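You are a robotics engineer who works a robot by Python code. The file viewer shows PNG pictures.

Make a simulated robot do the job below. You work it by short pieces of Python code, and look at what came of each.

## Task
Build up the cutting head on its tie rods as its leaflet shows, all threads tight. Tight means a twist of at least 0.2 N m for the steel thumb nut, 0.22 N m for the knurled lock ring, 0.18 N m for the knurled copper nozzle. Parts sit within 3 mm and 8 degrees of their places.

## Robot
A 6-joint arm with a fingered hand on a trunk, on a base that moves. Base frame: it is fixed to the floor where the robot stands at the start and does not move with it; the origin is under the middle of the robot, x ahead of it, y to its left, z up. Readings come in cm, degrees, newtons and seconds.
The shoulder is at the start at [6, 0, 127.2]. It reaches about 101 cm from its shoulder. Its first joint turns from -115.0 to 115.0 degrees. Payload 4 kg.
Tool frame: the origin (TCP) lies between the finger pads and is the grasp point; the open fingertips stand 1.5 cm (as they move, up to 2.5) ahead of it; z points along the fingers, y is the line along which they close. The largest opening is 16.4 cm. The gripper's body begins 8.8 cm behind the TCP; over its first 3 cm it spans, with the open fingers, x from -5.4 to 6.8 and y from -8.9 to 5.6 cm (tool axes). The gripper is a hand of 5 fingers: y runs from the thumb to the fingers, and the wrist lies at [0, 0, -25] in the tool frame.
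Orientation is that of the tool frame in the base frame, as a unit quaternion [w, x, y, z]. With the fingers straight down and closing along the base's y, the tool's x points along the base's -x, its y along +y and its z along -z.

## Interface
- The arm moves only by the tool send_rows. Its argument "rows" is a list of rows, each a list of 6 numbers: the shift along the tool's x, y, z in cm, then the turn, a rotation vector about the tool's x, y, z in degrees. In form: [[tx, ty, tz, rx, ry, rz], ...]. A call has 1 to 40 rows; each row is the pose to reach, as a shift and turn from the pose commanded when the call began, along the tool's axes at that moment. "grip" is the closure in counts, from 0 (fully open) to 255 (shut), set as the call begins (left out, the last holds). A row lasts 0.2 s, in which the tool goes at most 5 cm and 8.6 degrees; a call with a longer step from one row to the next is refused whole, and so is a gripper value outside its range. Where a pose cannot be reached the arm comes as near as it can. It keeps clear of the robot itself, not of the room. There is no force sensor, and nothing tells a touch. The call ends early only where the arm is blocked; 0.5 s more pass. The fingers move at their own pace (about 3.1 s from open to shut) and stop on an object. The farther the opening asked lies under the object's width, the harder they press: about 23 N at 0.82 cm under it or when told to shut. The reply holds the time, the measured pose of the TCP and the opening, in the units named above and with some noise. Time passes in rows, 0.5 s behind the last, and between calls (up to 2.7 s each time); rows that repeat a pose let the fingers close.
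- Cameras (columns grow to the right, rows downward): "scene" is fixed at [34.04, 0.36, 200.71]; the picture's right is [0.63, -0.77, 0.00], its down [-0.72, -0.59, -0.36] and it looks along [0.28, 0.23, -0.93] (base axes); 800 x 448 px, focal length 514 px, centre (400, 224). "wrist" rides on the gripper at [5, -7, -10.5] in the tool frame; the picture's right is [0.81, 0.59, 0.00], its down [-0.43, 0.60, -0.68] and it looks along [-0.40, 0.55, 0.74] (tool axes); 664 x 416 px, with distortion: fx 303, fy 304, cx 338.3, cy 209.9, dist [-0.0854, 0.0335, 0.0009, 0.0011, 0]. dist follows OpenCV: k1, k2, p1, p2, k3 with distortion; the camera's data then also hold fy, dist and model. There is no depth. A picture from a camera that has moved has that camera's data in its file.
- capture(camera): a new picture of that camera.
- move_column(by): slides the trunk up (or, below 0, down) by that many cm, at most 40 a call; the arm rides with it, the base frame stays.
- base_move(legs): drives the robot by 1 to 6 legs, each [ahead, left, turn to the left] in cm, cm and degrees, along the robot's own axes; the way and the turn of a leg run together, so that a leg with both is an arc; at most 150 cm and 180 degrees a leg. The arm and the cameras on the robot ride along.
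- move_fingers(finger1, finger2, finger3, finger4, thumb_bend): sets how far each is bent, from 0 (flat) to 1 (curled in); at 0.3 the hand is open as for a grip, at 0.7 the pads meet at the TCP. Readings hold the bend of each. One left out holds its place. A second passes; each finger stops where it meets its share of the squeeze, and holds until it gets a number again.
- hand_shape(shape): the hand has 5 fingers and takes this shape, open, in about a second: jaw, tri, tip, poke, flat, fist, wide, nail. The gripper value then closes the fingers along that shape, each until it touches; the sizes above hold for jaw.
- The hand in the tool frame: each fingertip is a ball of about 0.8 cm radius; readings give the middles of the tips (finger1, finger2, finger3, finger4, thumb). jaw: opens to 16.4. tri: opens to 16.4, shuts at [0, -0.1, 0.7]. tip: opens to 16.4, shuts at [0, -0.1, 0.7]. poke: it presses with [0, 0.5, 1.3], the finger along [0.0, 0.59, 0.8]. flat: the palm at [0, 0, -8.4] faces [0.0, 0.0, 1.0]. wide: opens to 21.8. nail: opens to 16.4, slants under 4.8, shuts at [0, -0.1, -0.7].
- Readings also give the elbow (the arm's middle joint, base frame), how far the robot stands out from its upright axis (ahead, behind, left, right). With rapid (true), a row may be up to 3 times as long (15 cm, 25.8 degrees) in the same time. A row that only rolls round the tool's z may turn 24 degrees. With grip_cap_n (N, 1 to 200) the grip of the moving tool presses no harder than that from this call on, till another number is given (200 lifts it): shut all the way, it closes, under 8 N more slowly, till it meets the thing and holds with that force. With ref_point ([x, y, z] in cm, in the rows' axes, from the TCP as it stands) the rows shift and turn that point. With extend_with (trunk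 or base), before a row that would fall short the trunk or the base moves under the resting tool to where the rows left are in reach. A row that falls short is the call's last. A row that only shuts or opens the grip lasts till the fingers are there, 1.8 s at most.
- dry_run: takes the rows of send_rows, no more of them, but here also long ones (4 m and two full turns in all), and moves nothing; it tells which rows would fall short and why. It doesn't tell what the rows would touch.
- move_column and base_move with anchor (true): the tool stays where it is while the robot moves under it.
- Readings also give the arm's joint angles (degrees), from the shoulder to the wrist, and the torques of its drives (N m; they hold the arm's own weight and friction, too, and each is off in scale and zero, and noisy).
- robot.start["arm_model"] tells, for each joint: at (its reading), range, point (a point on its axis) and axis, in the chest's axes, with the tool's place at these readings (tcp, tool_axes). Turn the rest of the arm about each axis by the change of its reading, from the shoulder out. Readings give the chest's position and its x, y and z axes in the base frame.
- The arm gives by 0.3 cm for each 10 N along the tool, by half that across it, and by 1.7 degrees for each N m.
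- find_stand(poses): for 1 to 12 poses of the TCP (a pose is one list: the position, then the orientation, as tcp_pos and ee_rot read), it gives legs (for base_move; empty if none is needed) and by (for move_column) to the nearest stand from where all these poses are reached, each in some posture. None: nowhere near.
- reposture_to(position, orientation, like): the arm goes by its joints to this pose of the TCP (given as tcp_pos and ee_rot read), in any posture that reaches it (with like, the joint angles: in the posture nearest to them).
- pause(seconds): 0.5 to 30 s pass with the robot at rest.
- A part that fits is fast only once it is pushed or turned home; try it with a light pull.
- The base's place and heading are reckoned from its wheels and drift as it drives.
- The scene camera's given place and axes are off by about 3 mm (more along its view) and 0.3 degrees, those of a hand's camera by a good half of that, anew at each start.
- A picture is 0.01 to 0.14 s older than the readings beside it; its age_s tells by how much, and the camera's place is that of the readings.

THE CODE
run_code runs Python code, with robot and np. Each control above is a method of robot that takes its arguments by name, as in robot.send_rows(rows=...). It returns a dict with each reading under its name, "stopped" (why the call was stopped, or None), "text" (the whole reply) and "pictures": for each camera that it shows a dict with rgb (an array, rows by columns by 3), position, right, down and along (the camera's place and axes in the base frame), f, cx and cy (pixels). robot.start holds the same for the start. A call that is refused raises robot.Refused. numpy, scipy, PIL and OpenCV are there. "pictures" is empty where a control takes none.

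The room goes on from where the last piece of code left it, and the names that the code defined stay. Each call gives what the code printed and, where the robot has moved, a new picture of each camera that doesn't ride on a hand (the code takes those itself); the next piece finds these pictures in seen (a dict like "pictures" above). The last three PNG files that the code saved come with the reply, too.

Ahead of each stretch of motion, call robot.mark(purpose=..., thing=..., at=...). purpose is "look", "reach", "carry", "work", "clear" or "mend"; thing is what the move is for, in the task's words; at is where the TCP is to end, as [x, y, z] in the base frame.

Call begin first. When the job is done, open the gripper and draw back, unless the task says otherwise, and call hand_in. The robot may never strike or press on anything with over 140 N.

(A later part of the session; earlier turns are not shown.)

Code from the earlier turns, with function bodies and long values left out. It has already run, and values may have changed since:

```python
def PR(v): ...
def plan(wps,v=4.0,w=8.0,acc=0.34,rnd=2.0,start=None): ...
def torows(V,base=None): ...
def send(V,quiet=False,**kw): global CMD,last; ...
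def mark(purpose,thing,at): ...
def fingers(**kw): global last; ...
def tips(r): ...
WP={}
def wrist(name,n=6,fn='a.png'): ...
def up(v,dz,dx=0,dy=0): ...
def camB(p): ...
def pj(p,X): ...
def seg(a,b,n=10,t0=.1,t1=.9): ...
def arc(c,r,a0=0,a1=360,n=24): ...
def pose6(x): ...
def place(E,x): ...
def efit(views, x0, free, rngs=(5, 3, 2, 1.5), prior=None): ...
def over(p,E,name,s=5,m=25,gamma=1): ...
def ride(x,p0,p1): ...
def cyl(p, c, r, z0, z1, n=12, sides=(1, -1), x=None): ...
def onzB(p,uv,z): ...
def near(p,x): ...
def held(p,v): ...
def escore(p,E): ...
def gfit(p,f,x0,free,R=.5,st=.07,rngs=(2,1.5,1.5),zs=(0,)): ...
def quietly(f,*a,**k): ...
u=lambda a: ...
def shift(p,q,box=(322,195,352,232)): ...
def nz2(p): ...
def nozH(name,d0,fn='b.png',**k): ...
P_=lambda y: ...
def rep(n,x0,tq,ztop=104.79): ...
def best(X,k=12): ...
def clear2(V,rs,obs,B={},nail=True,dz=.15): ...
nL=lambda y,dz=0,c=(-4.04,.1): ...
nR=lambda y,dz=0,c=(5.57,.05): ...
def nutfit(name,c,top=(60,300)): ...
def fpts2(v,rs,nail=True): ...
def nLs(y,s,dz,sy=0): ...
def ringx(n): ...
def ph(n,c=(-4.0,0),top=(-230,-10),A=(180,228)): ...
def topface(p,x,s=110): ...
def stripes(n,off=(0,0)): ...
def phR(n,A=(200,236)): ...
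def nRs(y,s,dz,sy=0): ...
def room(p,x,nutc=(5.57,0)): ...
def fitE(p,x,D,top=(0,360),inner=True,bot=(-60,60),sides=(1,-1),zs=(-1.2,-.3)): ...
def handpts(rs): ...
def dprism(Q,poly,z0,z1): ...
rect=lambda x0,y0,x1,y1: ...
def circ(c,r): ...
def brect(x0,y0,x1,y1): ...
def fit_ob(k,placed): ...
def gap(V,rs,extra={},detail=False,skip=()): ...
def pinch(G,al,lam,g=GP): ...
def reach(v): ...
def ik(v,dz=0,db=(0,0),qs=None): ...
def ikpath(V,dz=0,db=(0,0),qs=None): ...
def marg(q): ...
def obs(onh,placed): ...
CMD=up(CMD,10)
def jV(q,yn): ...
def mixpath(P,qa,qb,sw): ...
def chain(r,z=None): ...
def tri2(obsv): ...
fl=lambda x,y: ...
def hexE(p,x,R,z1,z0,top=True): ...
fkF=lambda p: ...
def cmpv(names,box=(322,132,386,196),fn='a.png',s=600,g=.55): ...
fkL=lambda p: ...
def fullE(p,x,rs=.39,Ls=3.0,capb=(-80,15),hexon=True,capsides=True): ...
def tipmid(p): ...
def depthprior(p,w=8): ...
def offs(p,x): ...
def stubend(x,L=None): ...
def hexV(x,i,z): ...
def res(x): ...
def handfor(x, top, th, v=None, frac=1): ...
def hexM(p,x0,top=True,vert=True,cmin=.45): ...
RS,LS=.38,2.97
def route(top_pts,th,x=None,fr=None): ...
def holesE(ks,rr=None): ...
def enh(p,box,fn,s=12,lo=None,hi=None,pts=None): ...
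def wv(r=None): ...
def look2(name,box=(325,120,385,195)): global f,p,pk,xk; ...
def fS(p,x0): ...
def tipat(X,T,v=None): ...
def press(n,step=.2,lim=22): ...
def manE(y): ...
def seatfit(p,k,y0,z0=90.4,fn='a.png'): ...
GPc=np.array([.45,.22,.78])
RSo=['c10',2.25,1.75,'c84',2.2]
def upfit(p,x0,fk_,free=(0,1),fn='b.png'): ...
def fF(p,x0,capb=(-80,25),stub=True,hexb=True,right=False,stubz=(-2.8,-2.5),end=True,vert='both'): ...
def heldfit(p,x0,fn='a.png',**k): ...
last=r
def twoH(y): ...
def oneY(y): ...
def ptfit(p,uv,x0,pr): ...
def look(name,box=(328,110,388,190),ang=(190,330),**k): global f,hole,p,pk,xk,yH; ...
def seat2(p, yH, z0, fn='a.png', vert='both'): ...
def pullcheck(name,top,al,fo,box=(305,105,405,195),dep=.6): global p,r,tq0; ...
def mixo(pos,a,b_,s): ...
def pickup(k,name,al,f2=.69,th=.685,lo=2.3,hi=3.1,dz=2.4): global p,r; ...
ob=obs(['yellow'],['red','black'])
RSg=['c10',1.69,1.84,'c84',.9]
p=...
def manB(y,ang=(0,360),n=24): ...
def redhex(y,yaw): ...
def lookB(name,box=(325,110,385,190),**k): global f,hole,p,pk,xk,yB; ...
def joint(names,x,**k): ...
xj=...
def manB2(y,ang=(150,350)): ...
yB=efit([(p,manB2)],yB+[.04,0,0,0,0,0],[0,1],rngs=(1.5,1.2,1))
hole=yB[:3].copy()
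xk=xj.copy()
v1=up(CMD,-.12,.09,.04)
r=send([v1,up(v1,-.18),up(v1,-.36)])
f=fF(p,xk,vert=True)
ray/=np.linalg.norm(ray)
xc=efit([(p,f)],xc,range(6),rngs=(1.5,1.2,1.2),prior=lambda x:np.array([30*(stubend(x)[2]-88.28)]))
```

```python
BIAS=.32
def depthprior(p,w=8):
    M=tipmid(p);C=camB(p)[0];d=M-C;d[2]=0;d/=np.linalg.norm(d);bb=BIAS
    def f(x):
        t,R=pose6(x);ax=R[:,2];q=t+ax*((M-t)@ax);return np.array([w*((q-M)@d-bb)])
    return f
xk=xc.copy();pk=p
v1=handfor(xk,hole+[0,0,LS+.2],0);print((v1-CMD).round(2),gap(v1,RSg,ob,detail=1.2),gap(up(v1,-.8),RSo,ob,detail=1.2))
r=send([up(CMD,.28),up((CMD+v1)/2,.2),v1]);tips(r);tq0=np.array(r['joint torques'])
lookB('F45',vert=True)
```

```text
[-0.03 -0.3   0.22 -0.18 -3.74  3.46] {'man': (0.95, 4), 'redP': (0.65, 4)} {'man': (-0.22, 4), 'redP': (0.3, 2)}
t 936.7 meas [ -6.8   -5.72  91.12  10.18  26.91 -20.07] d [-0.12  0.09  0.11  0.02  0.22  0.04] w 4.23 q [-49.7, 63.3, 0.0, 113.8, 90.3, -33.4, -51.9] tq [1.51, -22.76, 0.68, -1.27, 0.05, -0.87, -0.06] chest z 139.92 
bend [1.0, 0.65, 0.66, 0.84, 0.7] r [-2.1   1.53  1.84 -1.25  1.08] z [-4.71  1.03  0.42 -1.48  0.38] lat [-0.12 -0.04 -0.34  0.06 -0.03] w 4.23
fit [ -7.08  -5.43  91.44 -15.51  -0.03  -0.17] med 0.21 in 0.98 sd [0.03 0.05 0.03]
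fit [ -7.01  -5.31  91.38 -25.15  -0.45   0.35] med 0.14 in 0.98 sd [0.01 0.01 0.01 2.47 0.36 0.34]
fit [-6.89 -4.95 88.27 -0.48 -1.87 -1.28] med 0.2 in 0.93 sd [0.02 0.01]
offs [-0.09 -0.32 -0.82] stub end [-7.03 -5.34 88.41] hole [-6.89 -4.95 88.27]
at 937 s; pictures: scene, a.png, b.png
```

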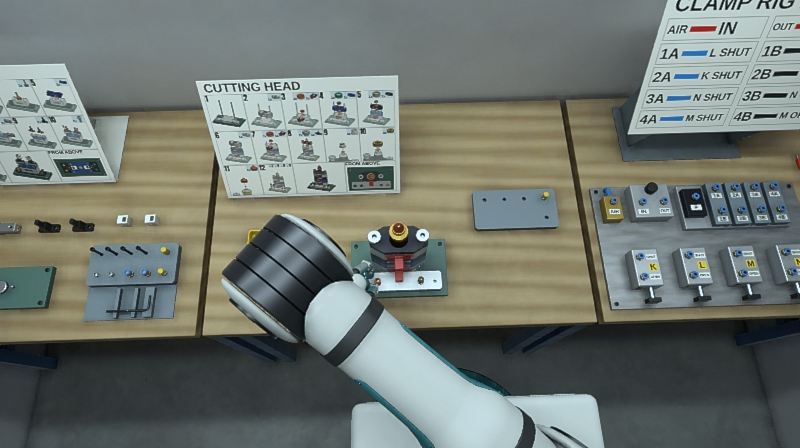

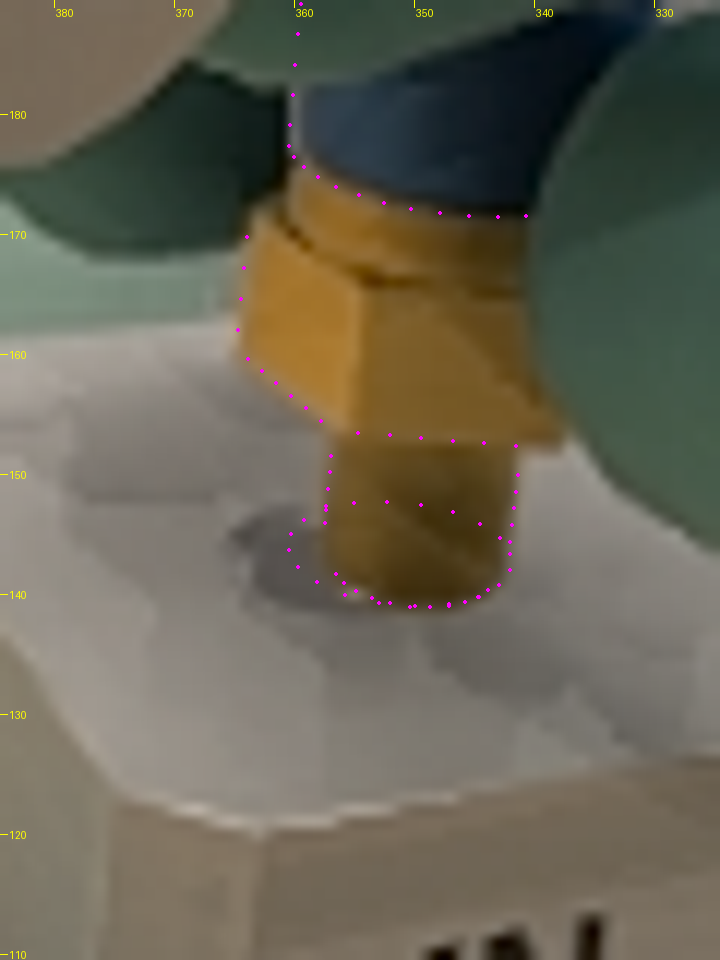

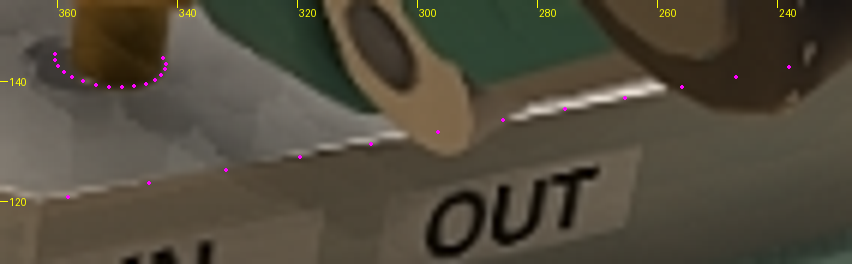

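```python
def manB3(y,ang=None):
    a=np.r_[u(y[3]),0];nn=np.r_[u(y[3]+90),0];o=y[:3]
    E=[seg(o-1.0*a+y[4]*nn,o+1.6*a+y[4]*nn,12,0,1),seg(o+y[5]*a-1.2*nn,o+y[5]*a+1.0*nn,12,0,1)]
    if ang: E.append(arc(o,.47,*ang,16))
    return np.concatenate(E)
ys=[]
for n,h_ in [('F43',(-7.11,-4.85)),('F44',(-7.15,-5.04))]:
    q=WP[n];y=np.r_[h_,88.27,-.48,-1.87,-1.8];y[5]=max(np.arange(-2.3,-1.3,.03),key=lambda e:escore(q,manB3(np.r_[y[:5],e])[12:]))
    ys.append(efit([(q,manB3)],y,[4,5],rngs=(1.5,1.2)))
yB[4:]=np.mean(ys,0)[4:];manB2=manB3
yB=quietly(gfit,p,manB3,yB+[-.2,0,0,0,0,0],[0,1],R=.35,st=.05,rngs=(1.5,1.2,1));hole=yB[:3].copy()
print(hole.round(2),stubend(xk).round(2),stubend(ride(xc,WP['F44'],p)).round(2),tipmid(p).round(2));over(p,np.r_[manB3(yB,(0,360)),f(xk)],'a.png',s=10,m=10,gamma=.7)
```

```text
fit [-7.11 -4.85 88.27 -0.48 -1.87 -1.56] med 0.16 in 1.0 sd [0.01 0.01]
fit [-7.15 -5.04 88.27 -0.48 -1.86 -1.54] med 0.13 in 1.0 sd [0.01 0.01]
fit [-7.17 -4.94 88.27 -0.48 -1.86 -1.55] med 0.1 in 1.0 sd [0.01 0.01]
[-7.17 -4.94 88.27] [-7.03 -5.34 88.41] [-7.15 -5.15 88.45] [-7.1  -5.64 90.56]
at 937 s; pictures: a.png
```

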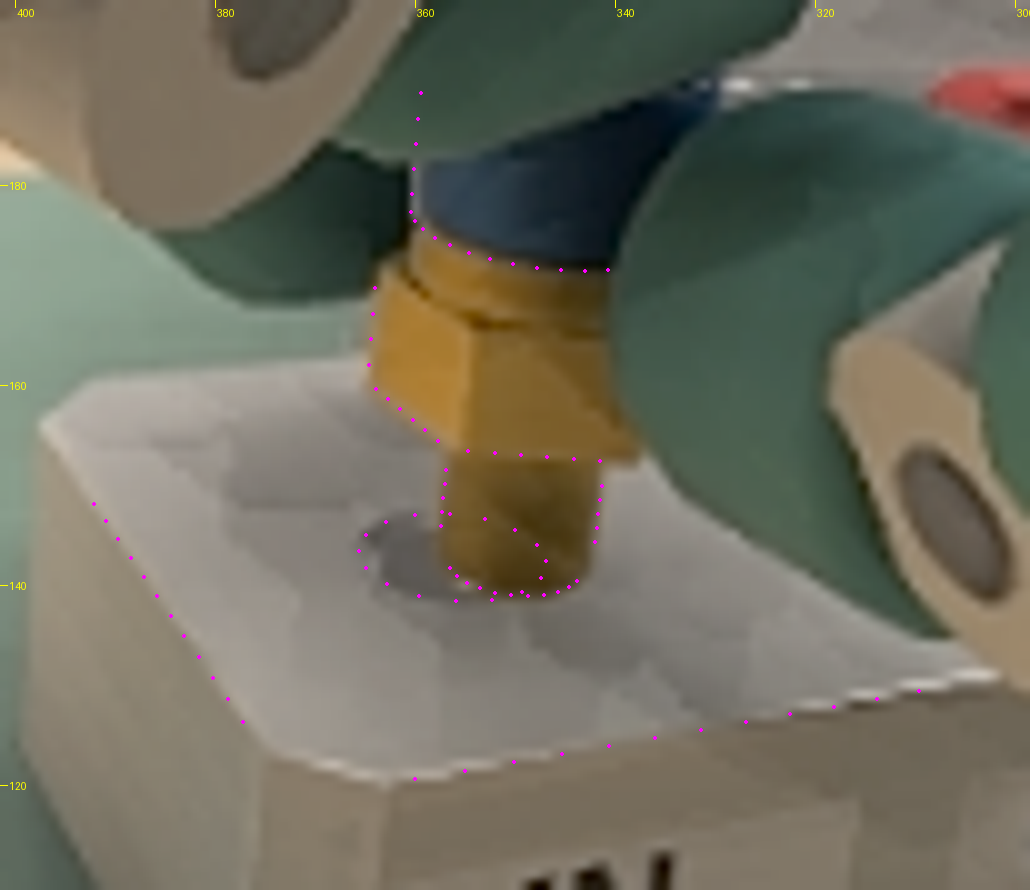

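```python
r=send([up(CMD,0,-.15,.42)]);tips(r)
lookB('F46',vert=True)
```

```text
t 937.3 meas [ -7.03  -5.43  91.12  10.18  26.86 -19.97] d [-0.19 -0.04  0.11  0.02  0.17  0.13] w 4.23 q [-49.4, 63.4, 0.0, 113.2, 90.9, -33.3, -52.9] tq [0.9, -22.24, 0.84, -1.18, 0.07, -0.95, -0.01] chest z 139.92 
bend [1.0, 0.65, 0.66, 0.84, 0.7] r [-2.1   1.53  1.84 -1.25  1.08] z [-4.71  1.03  0.42 -1.48  0.38] lat [-0.12 -0.04 -0.34  0.06 -0.03] w 4.23
fit [ -7.07  -4.72  91.23 -25.22  -0.39   0.33] med 0.16 in 0.95 sd [0.03 0.05 0.03]
fit [ -7.12  -4.84  91.28 -25.12   0.54   0.13] med 0.12 in 0.97 sd [0.01 0.01 0.01 2.18 0.34 0.33]
fit [-7.18 -5.07 88.27 -0.48 -1.86 -1.55] med 0.09 in 1.0 sd [0.01 0.01]
offs [-0.09 -0.31 -0.82] stub end [-7.13 -4.82 88.31] hole [-7.18 -5.07 88.27]
at 937 s; pictures: scene, a.png, b.png
```

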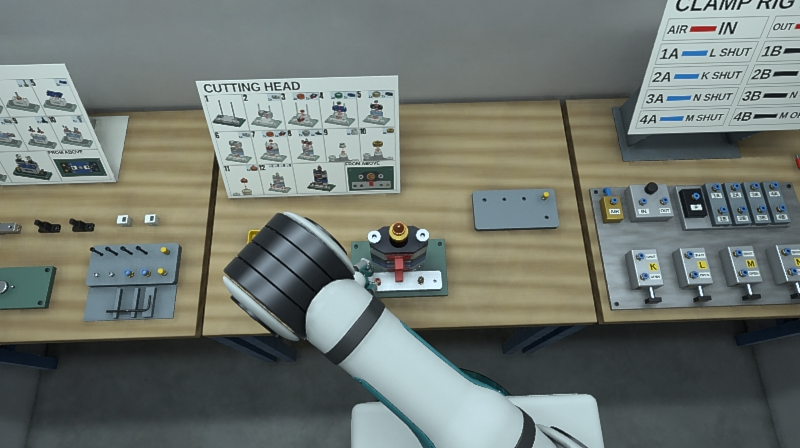

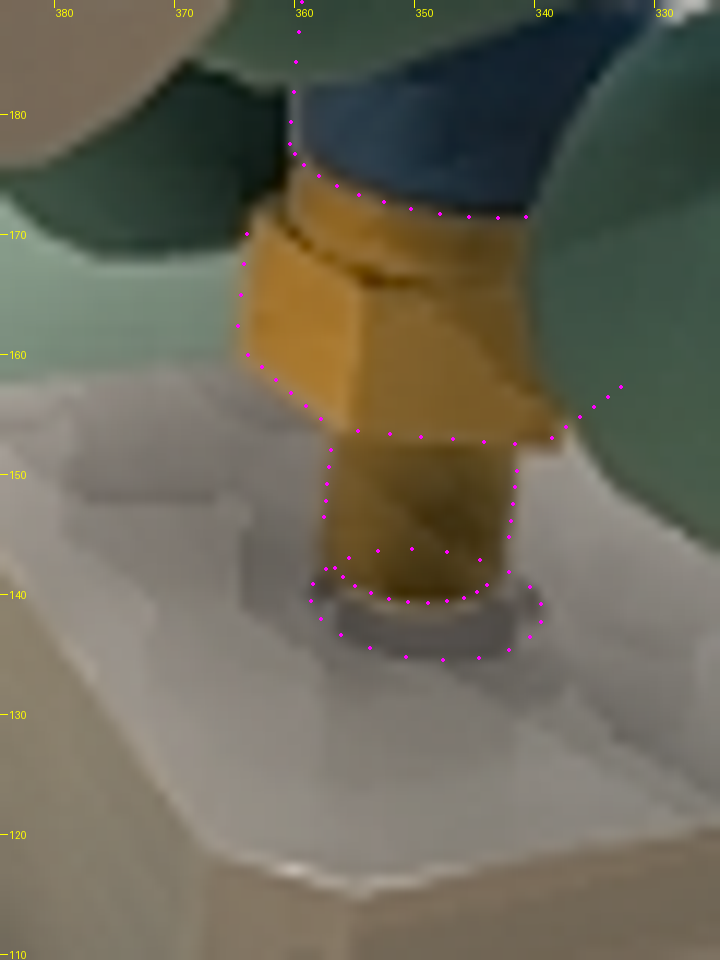

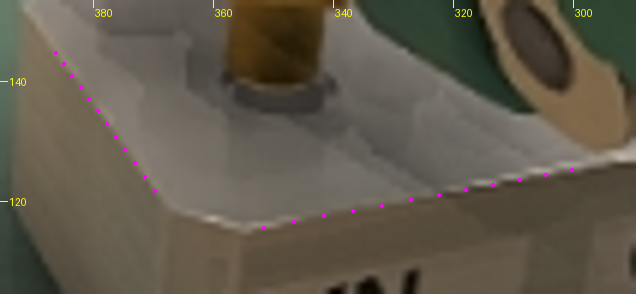

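```python
v1=up(CMD,-.03,-.04,-.17);r=send([v1,up(v1,-.2)]);tips(r);print('F bench',wv())
lookB('F47',vert=True,end=False,stubz=(-2.6,-2.4))
```

```text
t 938.0 meas [ -6.99  -5.51  90.92  10.18  26.81 -20.13] d [-0.12  0.05  0.14  0.02  0.12 -0.02] w 4.2 q [-49.6, 63.8, 0.0, 113.1, 90.7, -33.4, -52.4] tq [0.95, -22.52, 0.81, -1.32, -0.08, -0.79, -0.02] chest z 139.92 
bend [1.0, 0.65, 0.66, 0.84, 0.7] r [-2.1   1.51  1.84 -1.25  1.08] z [-4.71  0.91  0.42 -1.48  0.38] lat [-0.12 -0.18 -0.34  0.06 -0.03] w 4.2
F bench [-0.9 -0.3  0.3]
fit [ -7.26  -4.96  91.24 -25.12   0.55   0.18] med 0.18 in 0.98 sd [0.04 0.08 0.04]
fit [ -7.2   -4.83  91.18 -24.08  -1.01   0.78] med 0.15 in 0.98 sd [0.02 0.01 0.01 2.16 0.72 0.55]
fit [-7.16 -4.74 88.27 -0.48 -1.86 -1.55] med 0.14 in 1.0 sd [0.01 0.01]
offs [-0.06 -0.33 -0.76] stub end [-7.24 -4.88 88.21] hole [-7.16 -4.74 88.27]
at 938 s; pictures: scene, a.png, b.png
```

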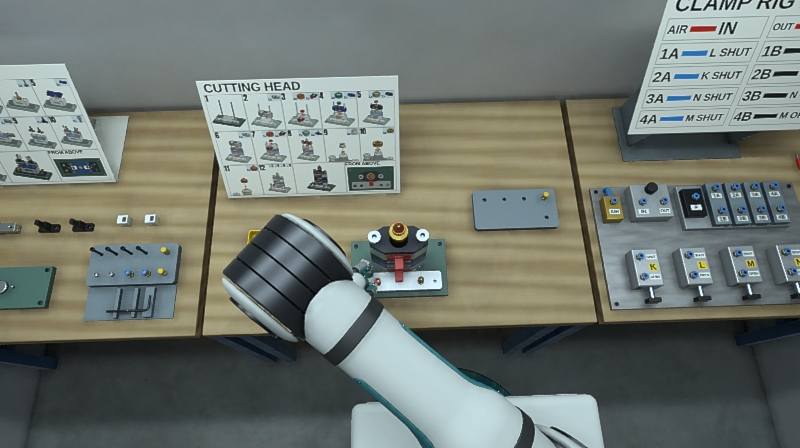

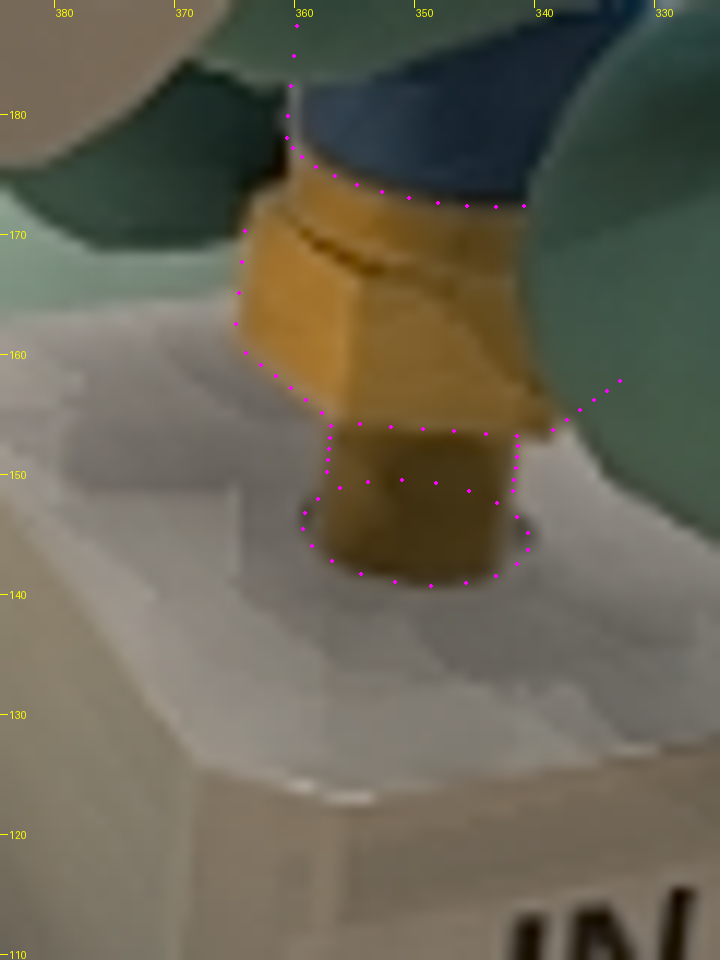

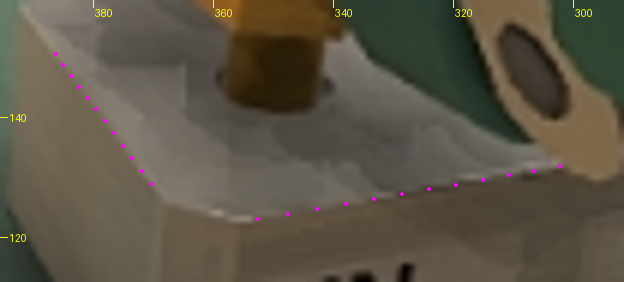

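```python
v1=up(CMD,-.1,.03,.08);r=send([v1,up(v1,-.2)]);tips(r);print('F bench',wv())
lookB('F48',vert=True,stub=False)
```

```text
t 938.9 meas [ -7.02  -5.53  90.65  10.18  26.81 -20.13] d [-0.18 -0.04  0.17  0.02  0.12 -0.02] w 4.13 q [-49.5, 64.3, 0.0, 112.6, 90.5, -33.3, -52.2] tq [1.58, -22.37, 0.76, -1.49, -0.07, -0.85, 0.02] chest z 139.92 
bend [1.0, 0.65, 0.66, 0.84, 0.7] r [-2.1   1.58  1.84 -1.25  1.06] z [-4.71  0.96  0.42 -1.48  0.31] lat [-0.12 -0.01 -0.34  0.06 -0.08] w 4.13
F bench [-0.3  1.1 -1.3]
fit [ -7.05  -4.64  90.6  -24.    -1.08   0.75] med 0.18 in 0.91 sd [0.06 0.12 0.06]
fit [ -7.28  -4.93  90.76 -28.24  -0.8   -3.47] med 0.16 in 0.97 sd [0.02 0.02 0.01 2.13 0.89 0.72]
fit [-7.21 -5.08 88.27 -0.48 -1.86 -1.55] med 0.18 in 1.0 sd [0.01 0.01]
offs [-0.07 -0.32 -0.85] stub end [-7.1  -4.97 87.79] hole [-7.21 -5.08 88.27]
at 939 s; pictures: scene, a.png, b.png
```

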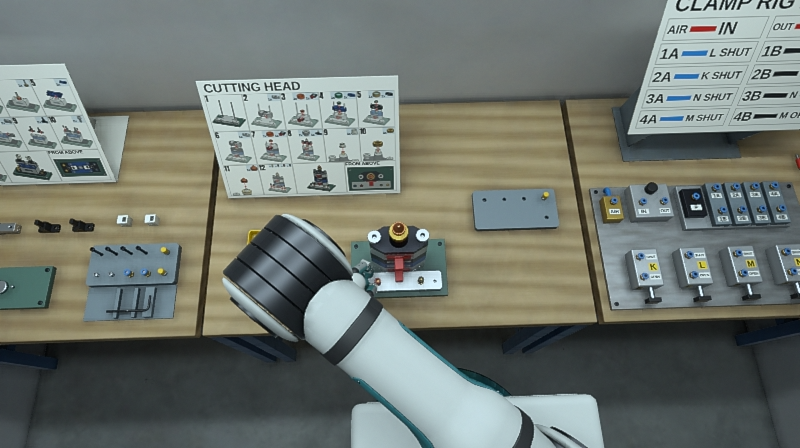

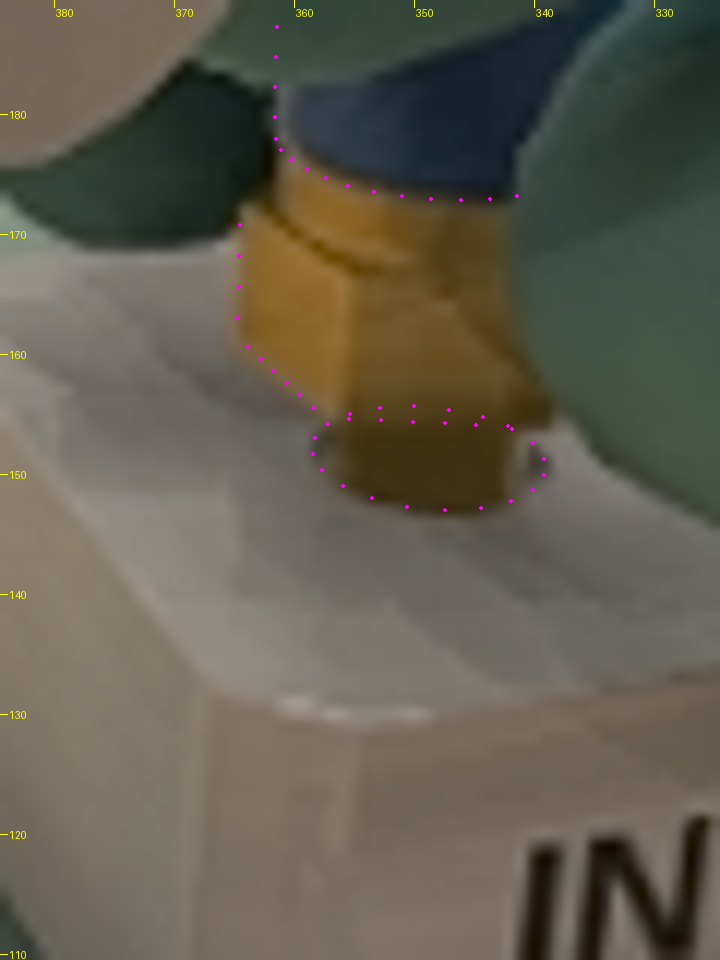

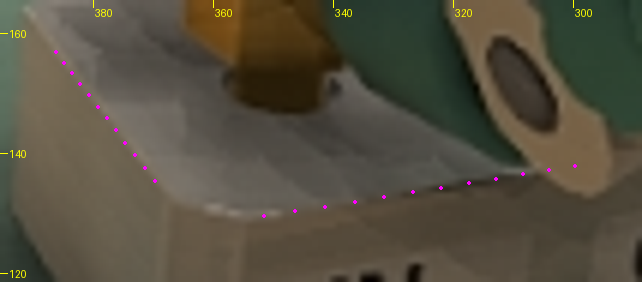

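```python
r=send([up(CMD,-.17,.08,0)],quiet=True);print(wv())
r=fingers(finger2=0.63,thumb_bend=0.64)
T3=np.array(last['fingertips'][2])+[.08,.1,0]
ns=['F43','F44','F45','F46','F47','F48']
of=np.mean([held(WP[n],T3)[:3]-(PR(WP[n]['cmd'])[0]+PR(WP[n]['cmd'])[1]@T3) for n in ns],0);print(of.round(2))
hole=np.array([-7.17,-4.96,88.27]);top=hole[2]+2.07+.17
fo={'fit':(circ(hole[:2],.7),88.2,top-.1),**obs([],['red','black'])}
for al,lam in [(205,30),(213,30),(220,30),(228,30)]:
    v=tipat([*hole[:2],top+.1],T3,pinch([0,0,0],al,lam));print(al,lam,gap(up(v,.1),RSo,fo,detail=1.2),gap(tipat([*hole[:2],top-.8],GPc,pinch([0,0,0],al,37)),RSo,fo,detail=1.))
vP=tipat([*hole[:2],top+.8+.3],T3,pinch([0,0,0],213,30))
W_=[up(CMD,1.15),up(vP,.45),vP];V=plan(W_,v=.8,w=3.5,rnd=.5);print((vP-CMD).round(2),[gap(up(v,.15),RSo,fo) for v in V])
p=wrist('F49',n=6,fn=None);cmpv(['F48','F49'],box=(305,115,405,205),s=700)
```

```text
[-0.   0.6 -0.3]
bend [1.0, 0.62, 0.66, 0.84, 0.64] r [-2.1   2.21  1.84 -1.25  1.87] z [-4.71  0.98  0.42 -1.48  0.52] lat [-0.12  0.04 -0.34  0.06 -0.06] w 4.67
[-0.11 -0.16  0.22]
205 30 {'man': (0.0, 1), 'fit': (-1.21, 2)} {'man': (0.22, 1), 'fit': (0.02, 2), 'redP': (0.84, 2)}
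213 30 {'man': (0.01, 1), 'fit': (-1.21, 2)} {'man': (0.22, 1), 'fit': (0.01, 2), 'redP': (0.89, 4)}
220 30 {'man': (-0.0, 1), 'fit': (-1.21, 2)} {'man': (0.22, 1), 'fit': (0.01, 2), 'redP': (0.6, 4)}
228 30 {'man': (-0.02, 1), 'fit': (-1.21, 2)} {'man': (0.22, 1), 'fit': (0.02, 2), 'redP': (0.26, 4)}
[ -1.16  -0.98   0.62   4.85 -10.35  -5.06] [(-0.05, 'fit', 1), (0.06, 'fit', 1), (0.17, 'fit', 1), (0.18, 'fit', 1), (0.32, 'fit', 1), (0.11, 'fit', 2), (-0.16, 'fit', 2)]
at 941 s; pictures: scene, a.png
```

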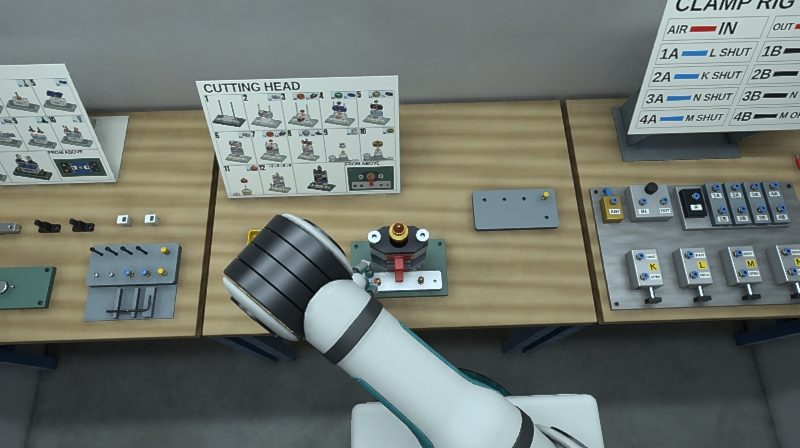

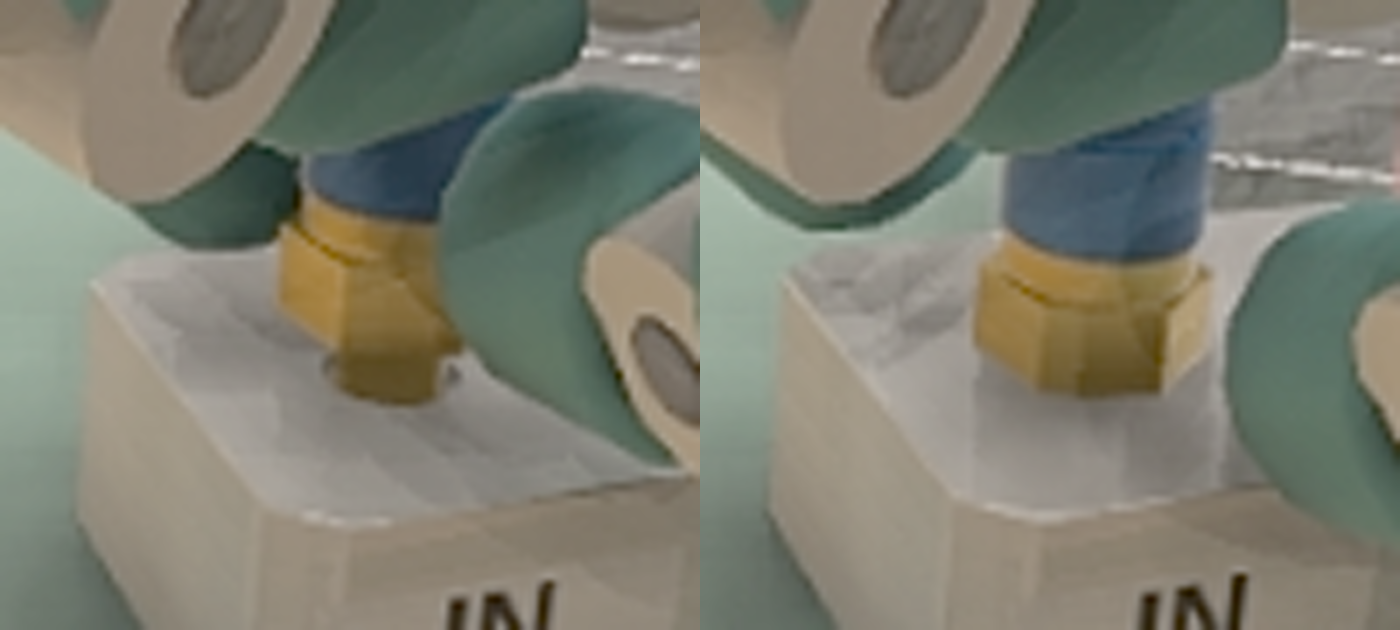

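```python
mark('work','blue fitting',up(vP,-1))
r=send(V);tq0=np.array(r['joint torques']);tips(r)
p=wrist('F50',n=8,fn=None)
def seat3(p,yH,z0,g_,fn='a.png',vert='both'):
    y=quietly(gfit,p,g_,yH,[0,1],R=.35,st=.05,rngs=(1.5,1.2,1));hl=y[:3]
    x0=np.r_[hl[:2],hl[2]+z0,0,0,0];fa=lambda x:np.r_[place(arc([0,0,-1.16],.67,near(p,x)-60,near(p,x)+60,14),x),cyl(p,(0,0),.67,-1.1,-.8,4,x=x)]
    c=camB(p)[0][:2]-hl[:2];c/=np.linalg.norm(c);s_=np.array([-c[1],c[0]])
    bs=max((escore(p,np.r_[fa(x0+np.r_[d*s_,dz,0,0,0]),hexE(p,x0+np.r_[d*s_,dz,yy,0,0],.8,-1.5,-2.07)]),d,dz,yy) for d in (-.1,0,.1) for dz in np.arange(-.3,.31,.05) for yy in range(0,60,6));x0+=np.r_[bs[1]*s_,bs[2],bs[3],0,0]
    g=hexM(p,x0,vert=vert)(.8,-1.5,-2.07);f=lambda x:np.r_[fa(x),place(g,x)]
    def pr(x):
        t,R=pose6(x);b_=t-R[:,2]*2.3;return np.r_[30*((b_[:2]-hl[:2])@c),.5*(np.array([x[5],-x[4]])@c)]
    x=efit([(p,f)],x0,range(6),rngs=(2,1.5,1.2),prior=pr);t,R=pose6(x);b_=t-R[:,2]*2.07
    print('hole',hl.round(2),'hex underside',b_.round(2),'proud',round(b_[2]-hl[2],2))
    if fn: over(p,np.r_[f(x),g_(y)],fn,s=9,m=18,gamma=.6)
    return x,y
xs,y_=seat3(p,np.r_[hole,yB[3:]],2.2,manB3);print('tip3',held(p,np.array(r['fingertips'][2])+[.08,.1,0])[:3].round(2))
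```

```text
t 942.3 meas [ -8.02  -6.53  91.17  14.88  16.66 -25.4 ] d [-0.1  -0.06  0.24 -0.12  0.33 -0.24] w 4.83 q [-49.3, 63.8, 0.0, 106.3, 120.2, -34.1, -88.5] tq [1.77, -21.51, 0.76, -1.68, -0.08, -0.51, -0.06] chest z 139.93 
bend [1.0, 0.63, 0.66, 0.84, 0.64] r [-2.1   2.17  1.84 -1.25  2.09] z [-4.71  0.76  0.42 -1.48  0.66] lat [-0.12 -0.07 -0.34  0.06  0.  ] w 4.83
fit [-7.06 -5.   88.27 -0.48 -1.86 -1.55] med 0.11 in 1.0 sd [0.01 0.01]
fit [-7.04 -5.01 90.47 44.21  0.58  1.15] med 0.06 in 0.95 sd [0.02 0.02 0.01 1.48 0.51 0.5 ]
hole [-7.06 -5.   88.27] hex underside [-7.08 -4.99 88.4 ] proud 0.13
tip3 [-7.12 -4.99 91.74]
at 942 s; pictures: scene, a.png
```

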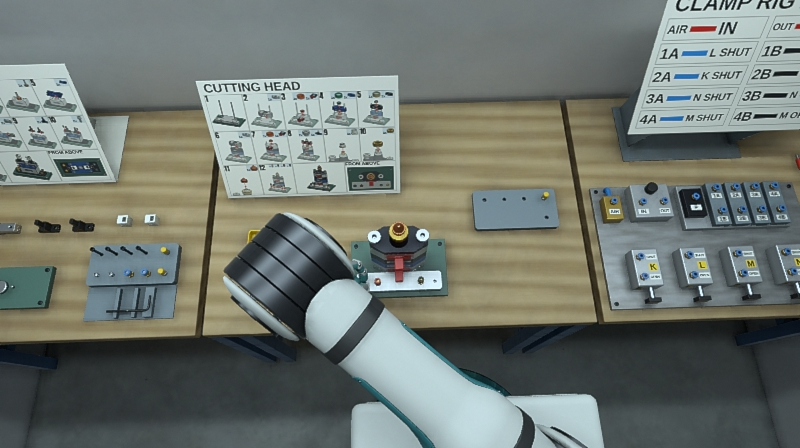

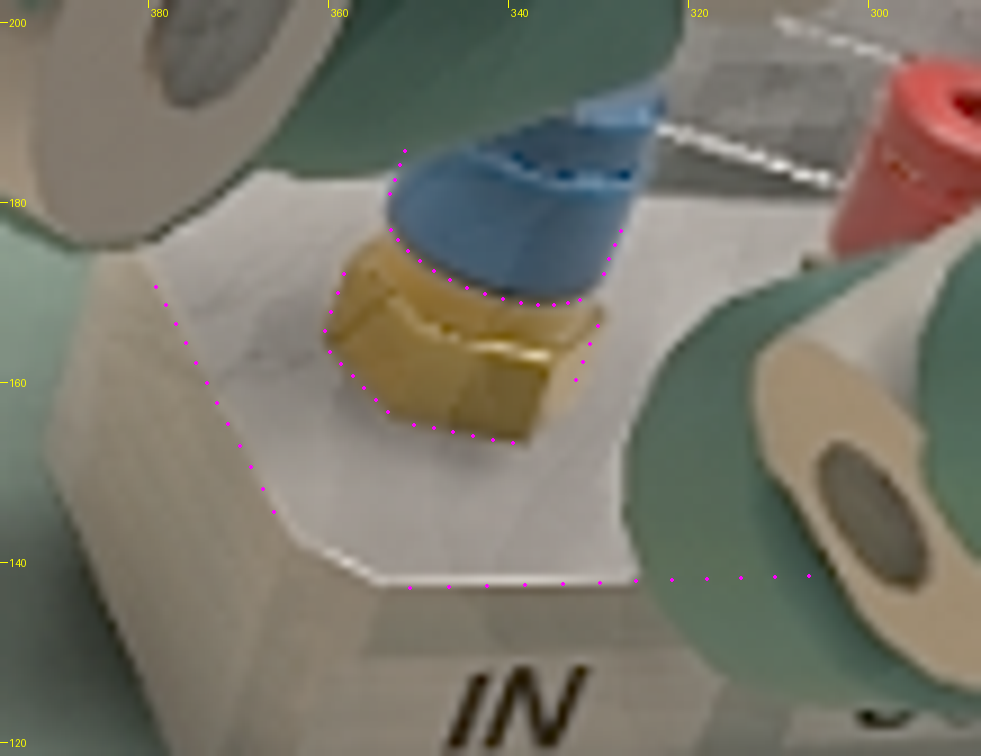

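```python
r=send([up(CMD,-.35,.05),up(CMD,-.6,.05),up(CMD,-.85,.05)],quiet=True);print(wv(),r['fingertips'][2])
if wv()[2]>-11: press(3,lim=11)
p=wrist('F51',n=8,fn=None);xs,y_=seat3(p,y_,2.12,manB3)
```

```text
[  1.5  -2.9 -14.3] [-1.48, 1.29, 0.27]
fit [-7.27 -5.16 88.27 -0.48 -1.86 -1.55] med 0.08 in 1.0 sd [0.01 0.01]
fit [-7.3  -5.16 90.35 40.58 -0.01 -0.73] med 0.07 in 0.98 sd [0.02 0.02 0.01 1.56 0.55 0.5 ]
hole [-7.27 -5.16 88.27] hex underside [-7.27 -5.16 88.28] proud 0.01
at 943 s; pictures: scene, a.png
```

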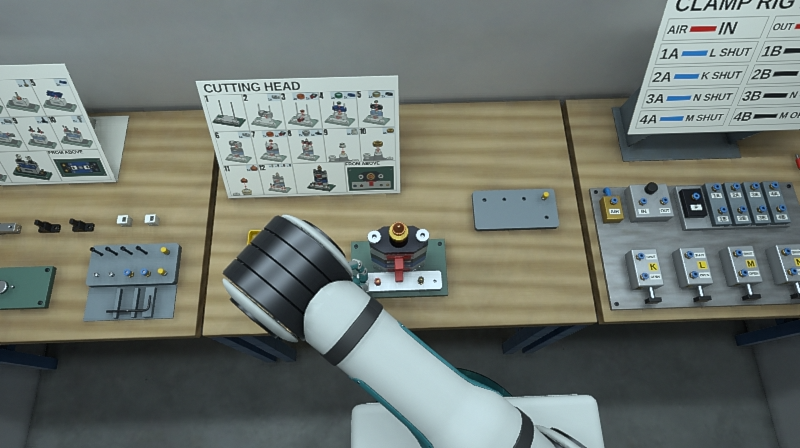

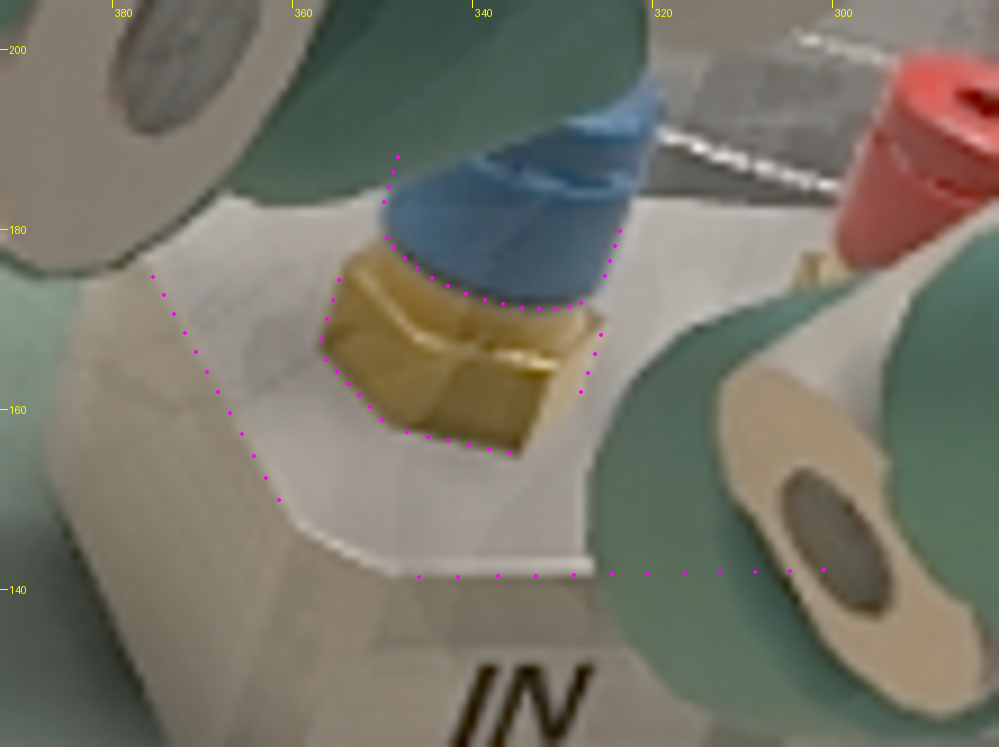

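```python
fo={'fit':(circ([-7.17,-4.99],.7),88.2,90.3),**obs([],['red','black'])}
pullcheck('F52',[-7.17,-4.99,90.35],211,fo)
for n in 'ab': xs,y_=seat3(WP['F52'+n],y_,2.12,manB3,vert=True)
```

```text
(0.99, 'redP', 4) [-0.67, -0.21, 0.26, 0.12, 0.17, 0.18, 0.13]
t 944.8 meas [ -7.18  -5.29  90.52  13.22  19.51 -31.68] d [-0.15 -0.07  0.15  0.22  0.45  0.04] w 4.83 q [-50.2, 67.8, 0.0, 101.5, 120.3, -41.5, -86.8] tq [1.19, -23.52, 0.8, -2.0, -0.17, -0.87, 0.01] chest z 139.88 
bend [1.0, 0.66, 0.66, 0.84, 0.7] r [-2.1   1.59  1.96 -1.25  1.32] z [-4.71  0.69  0.38 -1.48  0.74] lat [-0.12 -0.02 -0.4   0.06 -0.05] w 4.57
[-0.2  0.8  0.1]
bend [1.0, 0.65, 0.66, 0.84, 0.7] r [-2.1   1.51  1.96 -1.25  1.2 ] z [-4.71  0.9   0.38 -1.48  0.68] lat [-0.12 -0.03 -0.4   0.06 -0.01] w 4.54
pull [-0.4  0.1  2.5]
fit [-7.11 -5.03 88.27 -0.48 -1.86 -1.55] med 0.14 in 0.92 sd [0.01 0.01]
fit [-7.12 -5.04 90.35 41.51  0.49 -0.13] med 0.14 in 1.0 sd [0.02 0.02 0.01 2.57 0.66 0.62]
hole [-7.11 -5.03 88.27] hex underside [-7.12 -5.03 88.28] proud 0.01
fit [-6.74 -5.   88.27 -0.48 -1.86 -1.55] med 0.11 in 0.96 sd [0.01 0.01]
fit [-6.94 -4.82 90.26 45.9  -1.04 -0.36] med 0.13 in 1.0 sd [0.02 0.03 0.01 2.86 0.86 0.79]
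hole [-6.74 -5.   88.27] hex underside [-6.92 -4.86 88.19] proud -0.08
at 947 s; pictures: scene, b.png, a.png
```

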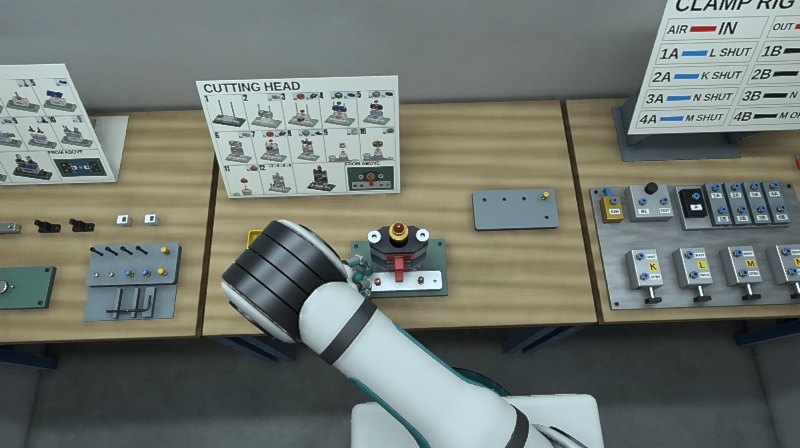

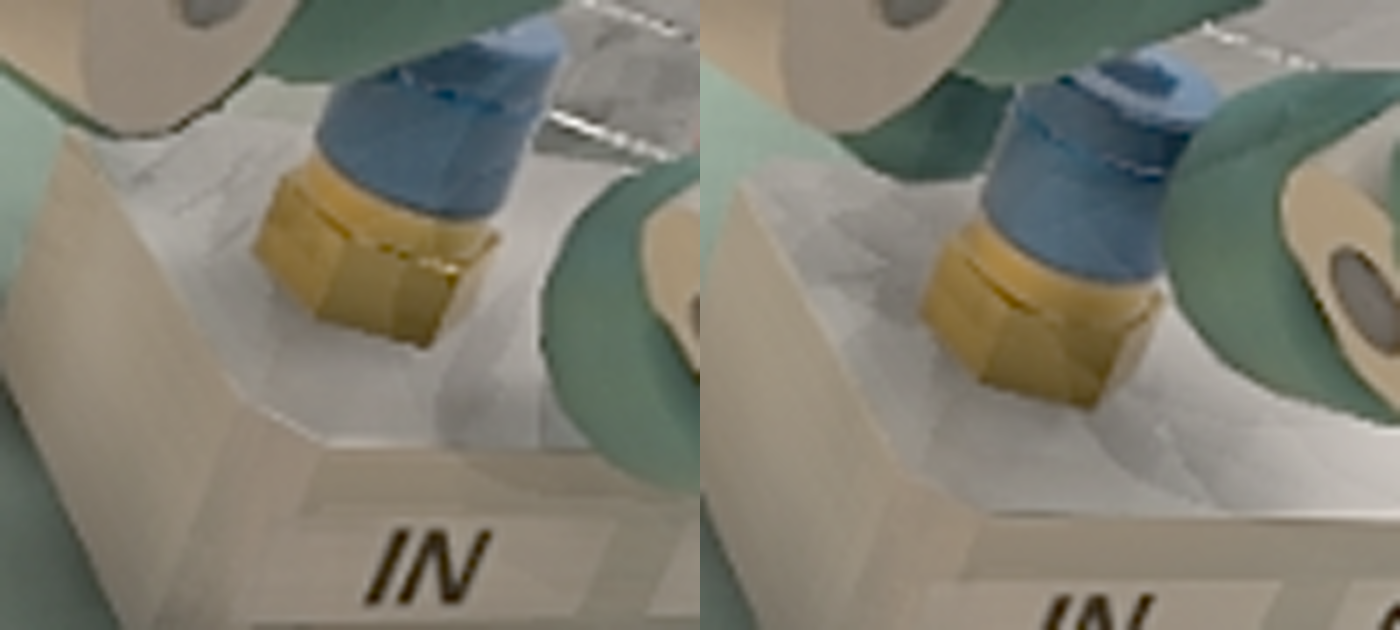

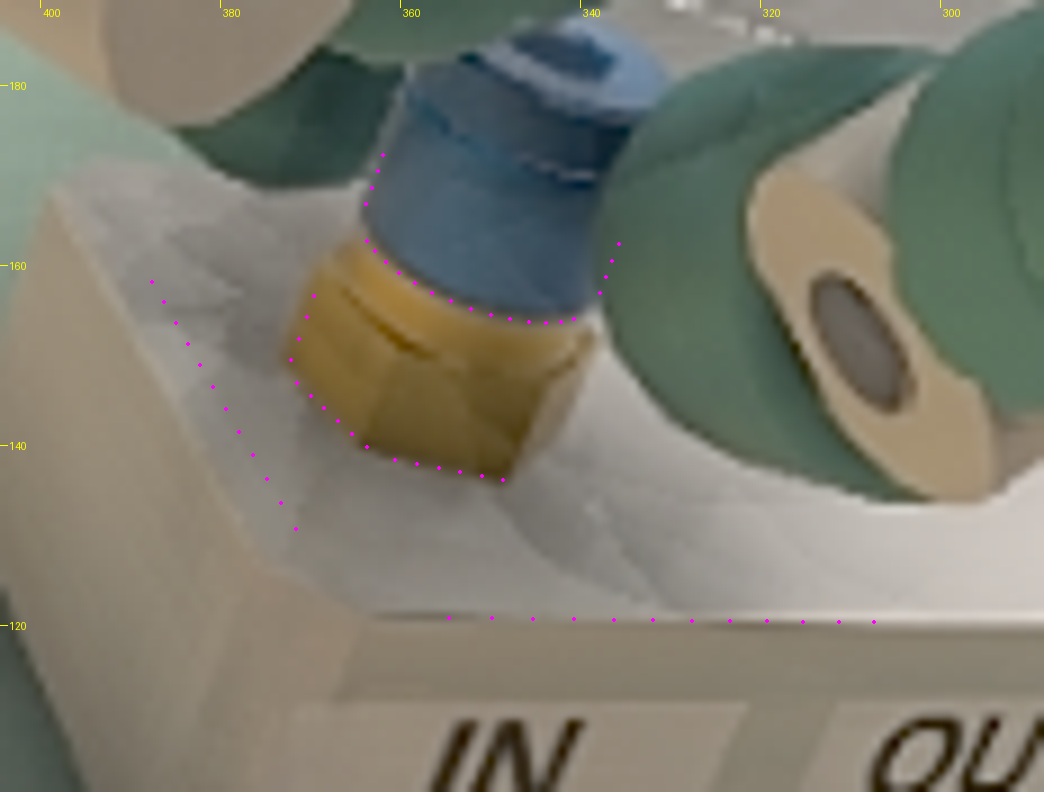

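```python
def yelE(p,x,D):
    r0,h1,r1,h2=D[:4];a=near(p,x)
    return np.r_[place(np.r_[arc([0,0,-.06],r0-.04,a+115,a+245,10),arc([0,0,-h1],r0,a-65,a+65,10),arc([0,0,-h2],r1,a-70,a+70,10)],x),cyl(p,(0,0),r0,-h1+.1,-.25,7,x=x),cyl(p,(0,0),r1,-h2+.1,-h1-.15,3,x=x)]
x0=np.r_[36.6,14.6,89.0,0,0,0,.6,1.7,.62,2.45]
vs=[(WP[n],(lambda q:(lambda x:yelE(q,x[:6],x[6:])))(WP[n])) for n in ['F24','F1']]
x0=quietly(gfit,vs[0][0],vs[0][1],x0,[0,1],R=.3,zs=(-.2,-.1,0,.1,.2))
xy=efit(vs,x0,[0,1,2,6,7,8,9],rngs=(3,2,1.5,1.2))
over(WP['F24'],vs[0][1](xy),'a.png',s=12,m=14,gamma=.7)
xy2=efit(vs[:1],xy,[0,1,6,7,8,9],rngs=(2,1.5,1.2))
```

```text
fit [36.44 14.37 89.1   0.    0.    0.    0.6   1.7   0.62  2.45] med 0.31 in 0.88 sd [0.01 0.01]
fit [36.6  14.61 88.96  0.    0.    0.    0.6   1.71  0.64  2.41] med 0.14 in 0.79 sd [0.01 0.01 0.01 0.   0.01 0.   0.01]
fit [36.57 14.57 88.96  0.    0.    0.    0.6   1.68  0.64  2.39] med 0.06 in 1.0 sd [0.01 0.01 0.   0.01 0.   0.01]
at 947 s; pictures: a.png
```

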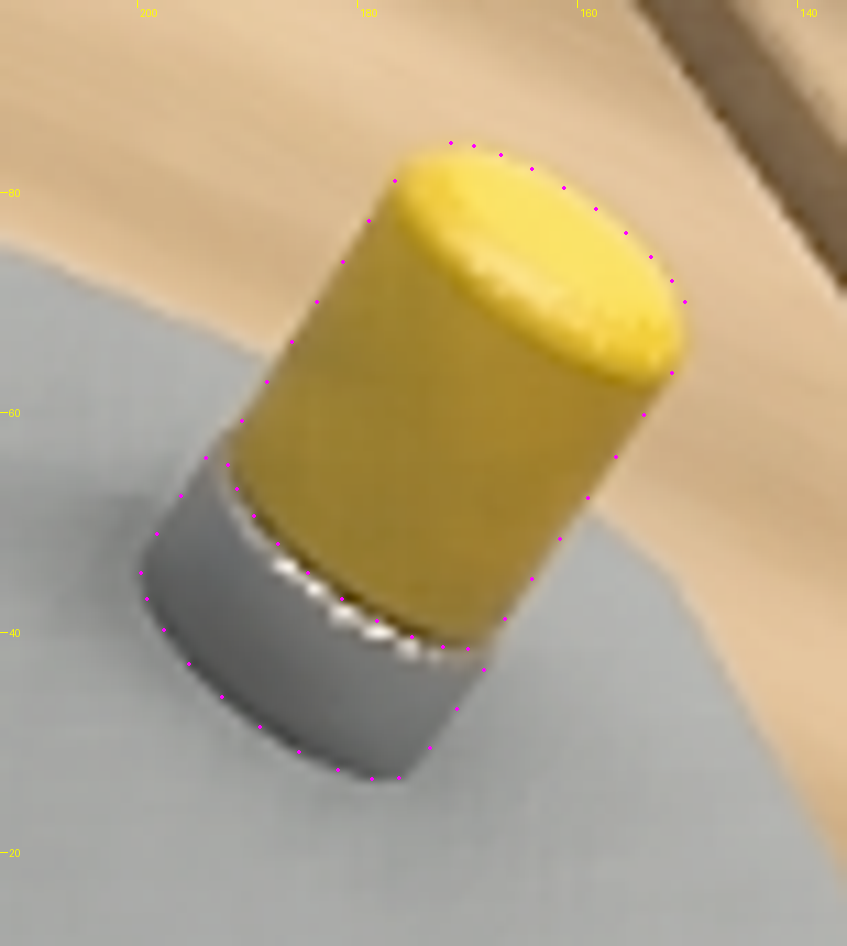

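```python
mark('clear','blue fitting',up(CMD,3,-1,-4))
r=fingers(finger2=0.63,thumb_bend=0.63)
DY=(.6,1.69,.64,2.4);GT=np.array([.64,.32,.74]);of=np.array([.07,-.09,.18])
vB=tipat([36.59,14.6,88.3],GT,pinch([0,0,0],258,37))
W_=[up(CMD,1.7,-.3,-.3),up(CMD,3.3,-.6,-3.8),mixo([3,-11.3,94.8],CMD,vB,.4),mixo([16,-7.5,94.8],CMD,vB,.8),up(vB,5,-4,-5),up(vB,2.2)]
V=plan(W_,v=3.4,w=7.5,acc=.25,rnd=1.5);ob=obs(['yellow'],['red','black','blue']);g_=[gap(v,RSo,ob)[0] for v in V];print(len(V),g_)
Q=ikpath(V);print(min(marg(q).min() for q in Q),Q[:,5].round(0),Q[:,4].round(0))
t_=robot.dry_run(rows=torows(V))['text'];print(t_[:100])
if min(g_[1:])>0.3 and t_.startswith('every'):
    mark('reach','yellow plug',vB);r=send(V);tips(r);p=wrist('F53')
```

```text
bend [1.0, 0.63, 0.66, 0.84, 0.64] r [-2.1   2.05  1.96 -1.25  2.67] z [-4.71  0.86  0.38 -1.48  0.88] lat [-0.12 -0.06 -0.4   0.06  0.02] w 5.31
21 [0.18, 0.81, 2.06, 3.02, 1.41, 1.22, 1.81, 3.45, 4.56, 5.33, 6.57, 7.15, 7.69, 7.58, 6.56, 5.89, 5.75, 3.82, 1.97, 1.23, 0.69]
5.926396828208624 [-42. -42. -41. -37. -34. -35. -38. -43. -48. -53. -53. -50. -47. -44. -40. -37. -33. -30. -28. -26. -25.] [121. 122. 122. 110.  94.  77.  61.  47.  35.  24.  17.  12.   8.   3.  -1.  -5. -10. -13. -16. -17. -18.]
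every row is in reach
fingertips at the last pose, as now bent (base frame): [[94.4, 3.7, 96.4], [94
t 953.2 meas [36.96 14.65 91.37 59.85 36.24 -7.72] d [-0.04  0.1   0.15 -0.15  0.05 -0.03] w 4.94 q [23.8, 66.9, 0.0, 101.3, -16.8, -25.6, -66.2] tq [1.33, -25.14, 0.84, -2.79, 0.21, -1.01, -0.08] chest z 139.93 
bend [1.0, 0.63, 0.66, 0.84, 0.63] r [-2.1   2.21  1.96 -1.25  2.2 ] z [-4.71  0.64  0.38 -1.48  0.65] lat [-0.12  0.04 -0.4   0.06  0.04] w 4.94
at 953 s; pictures: scene, a.png
```

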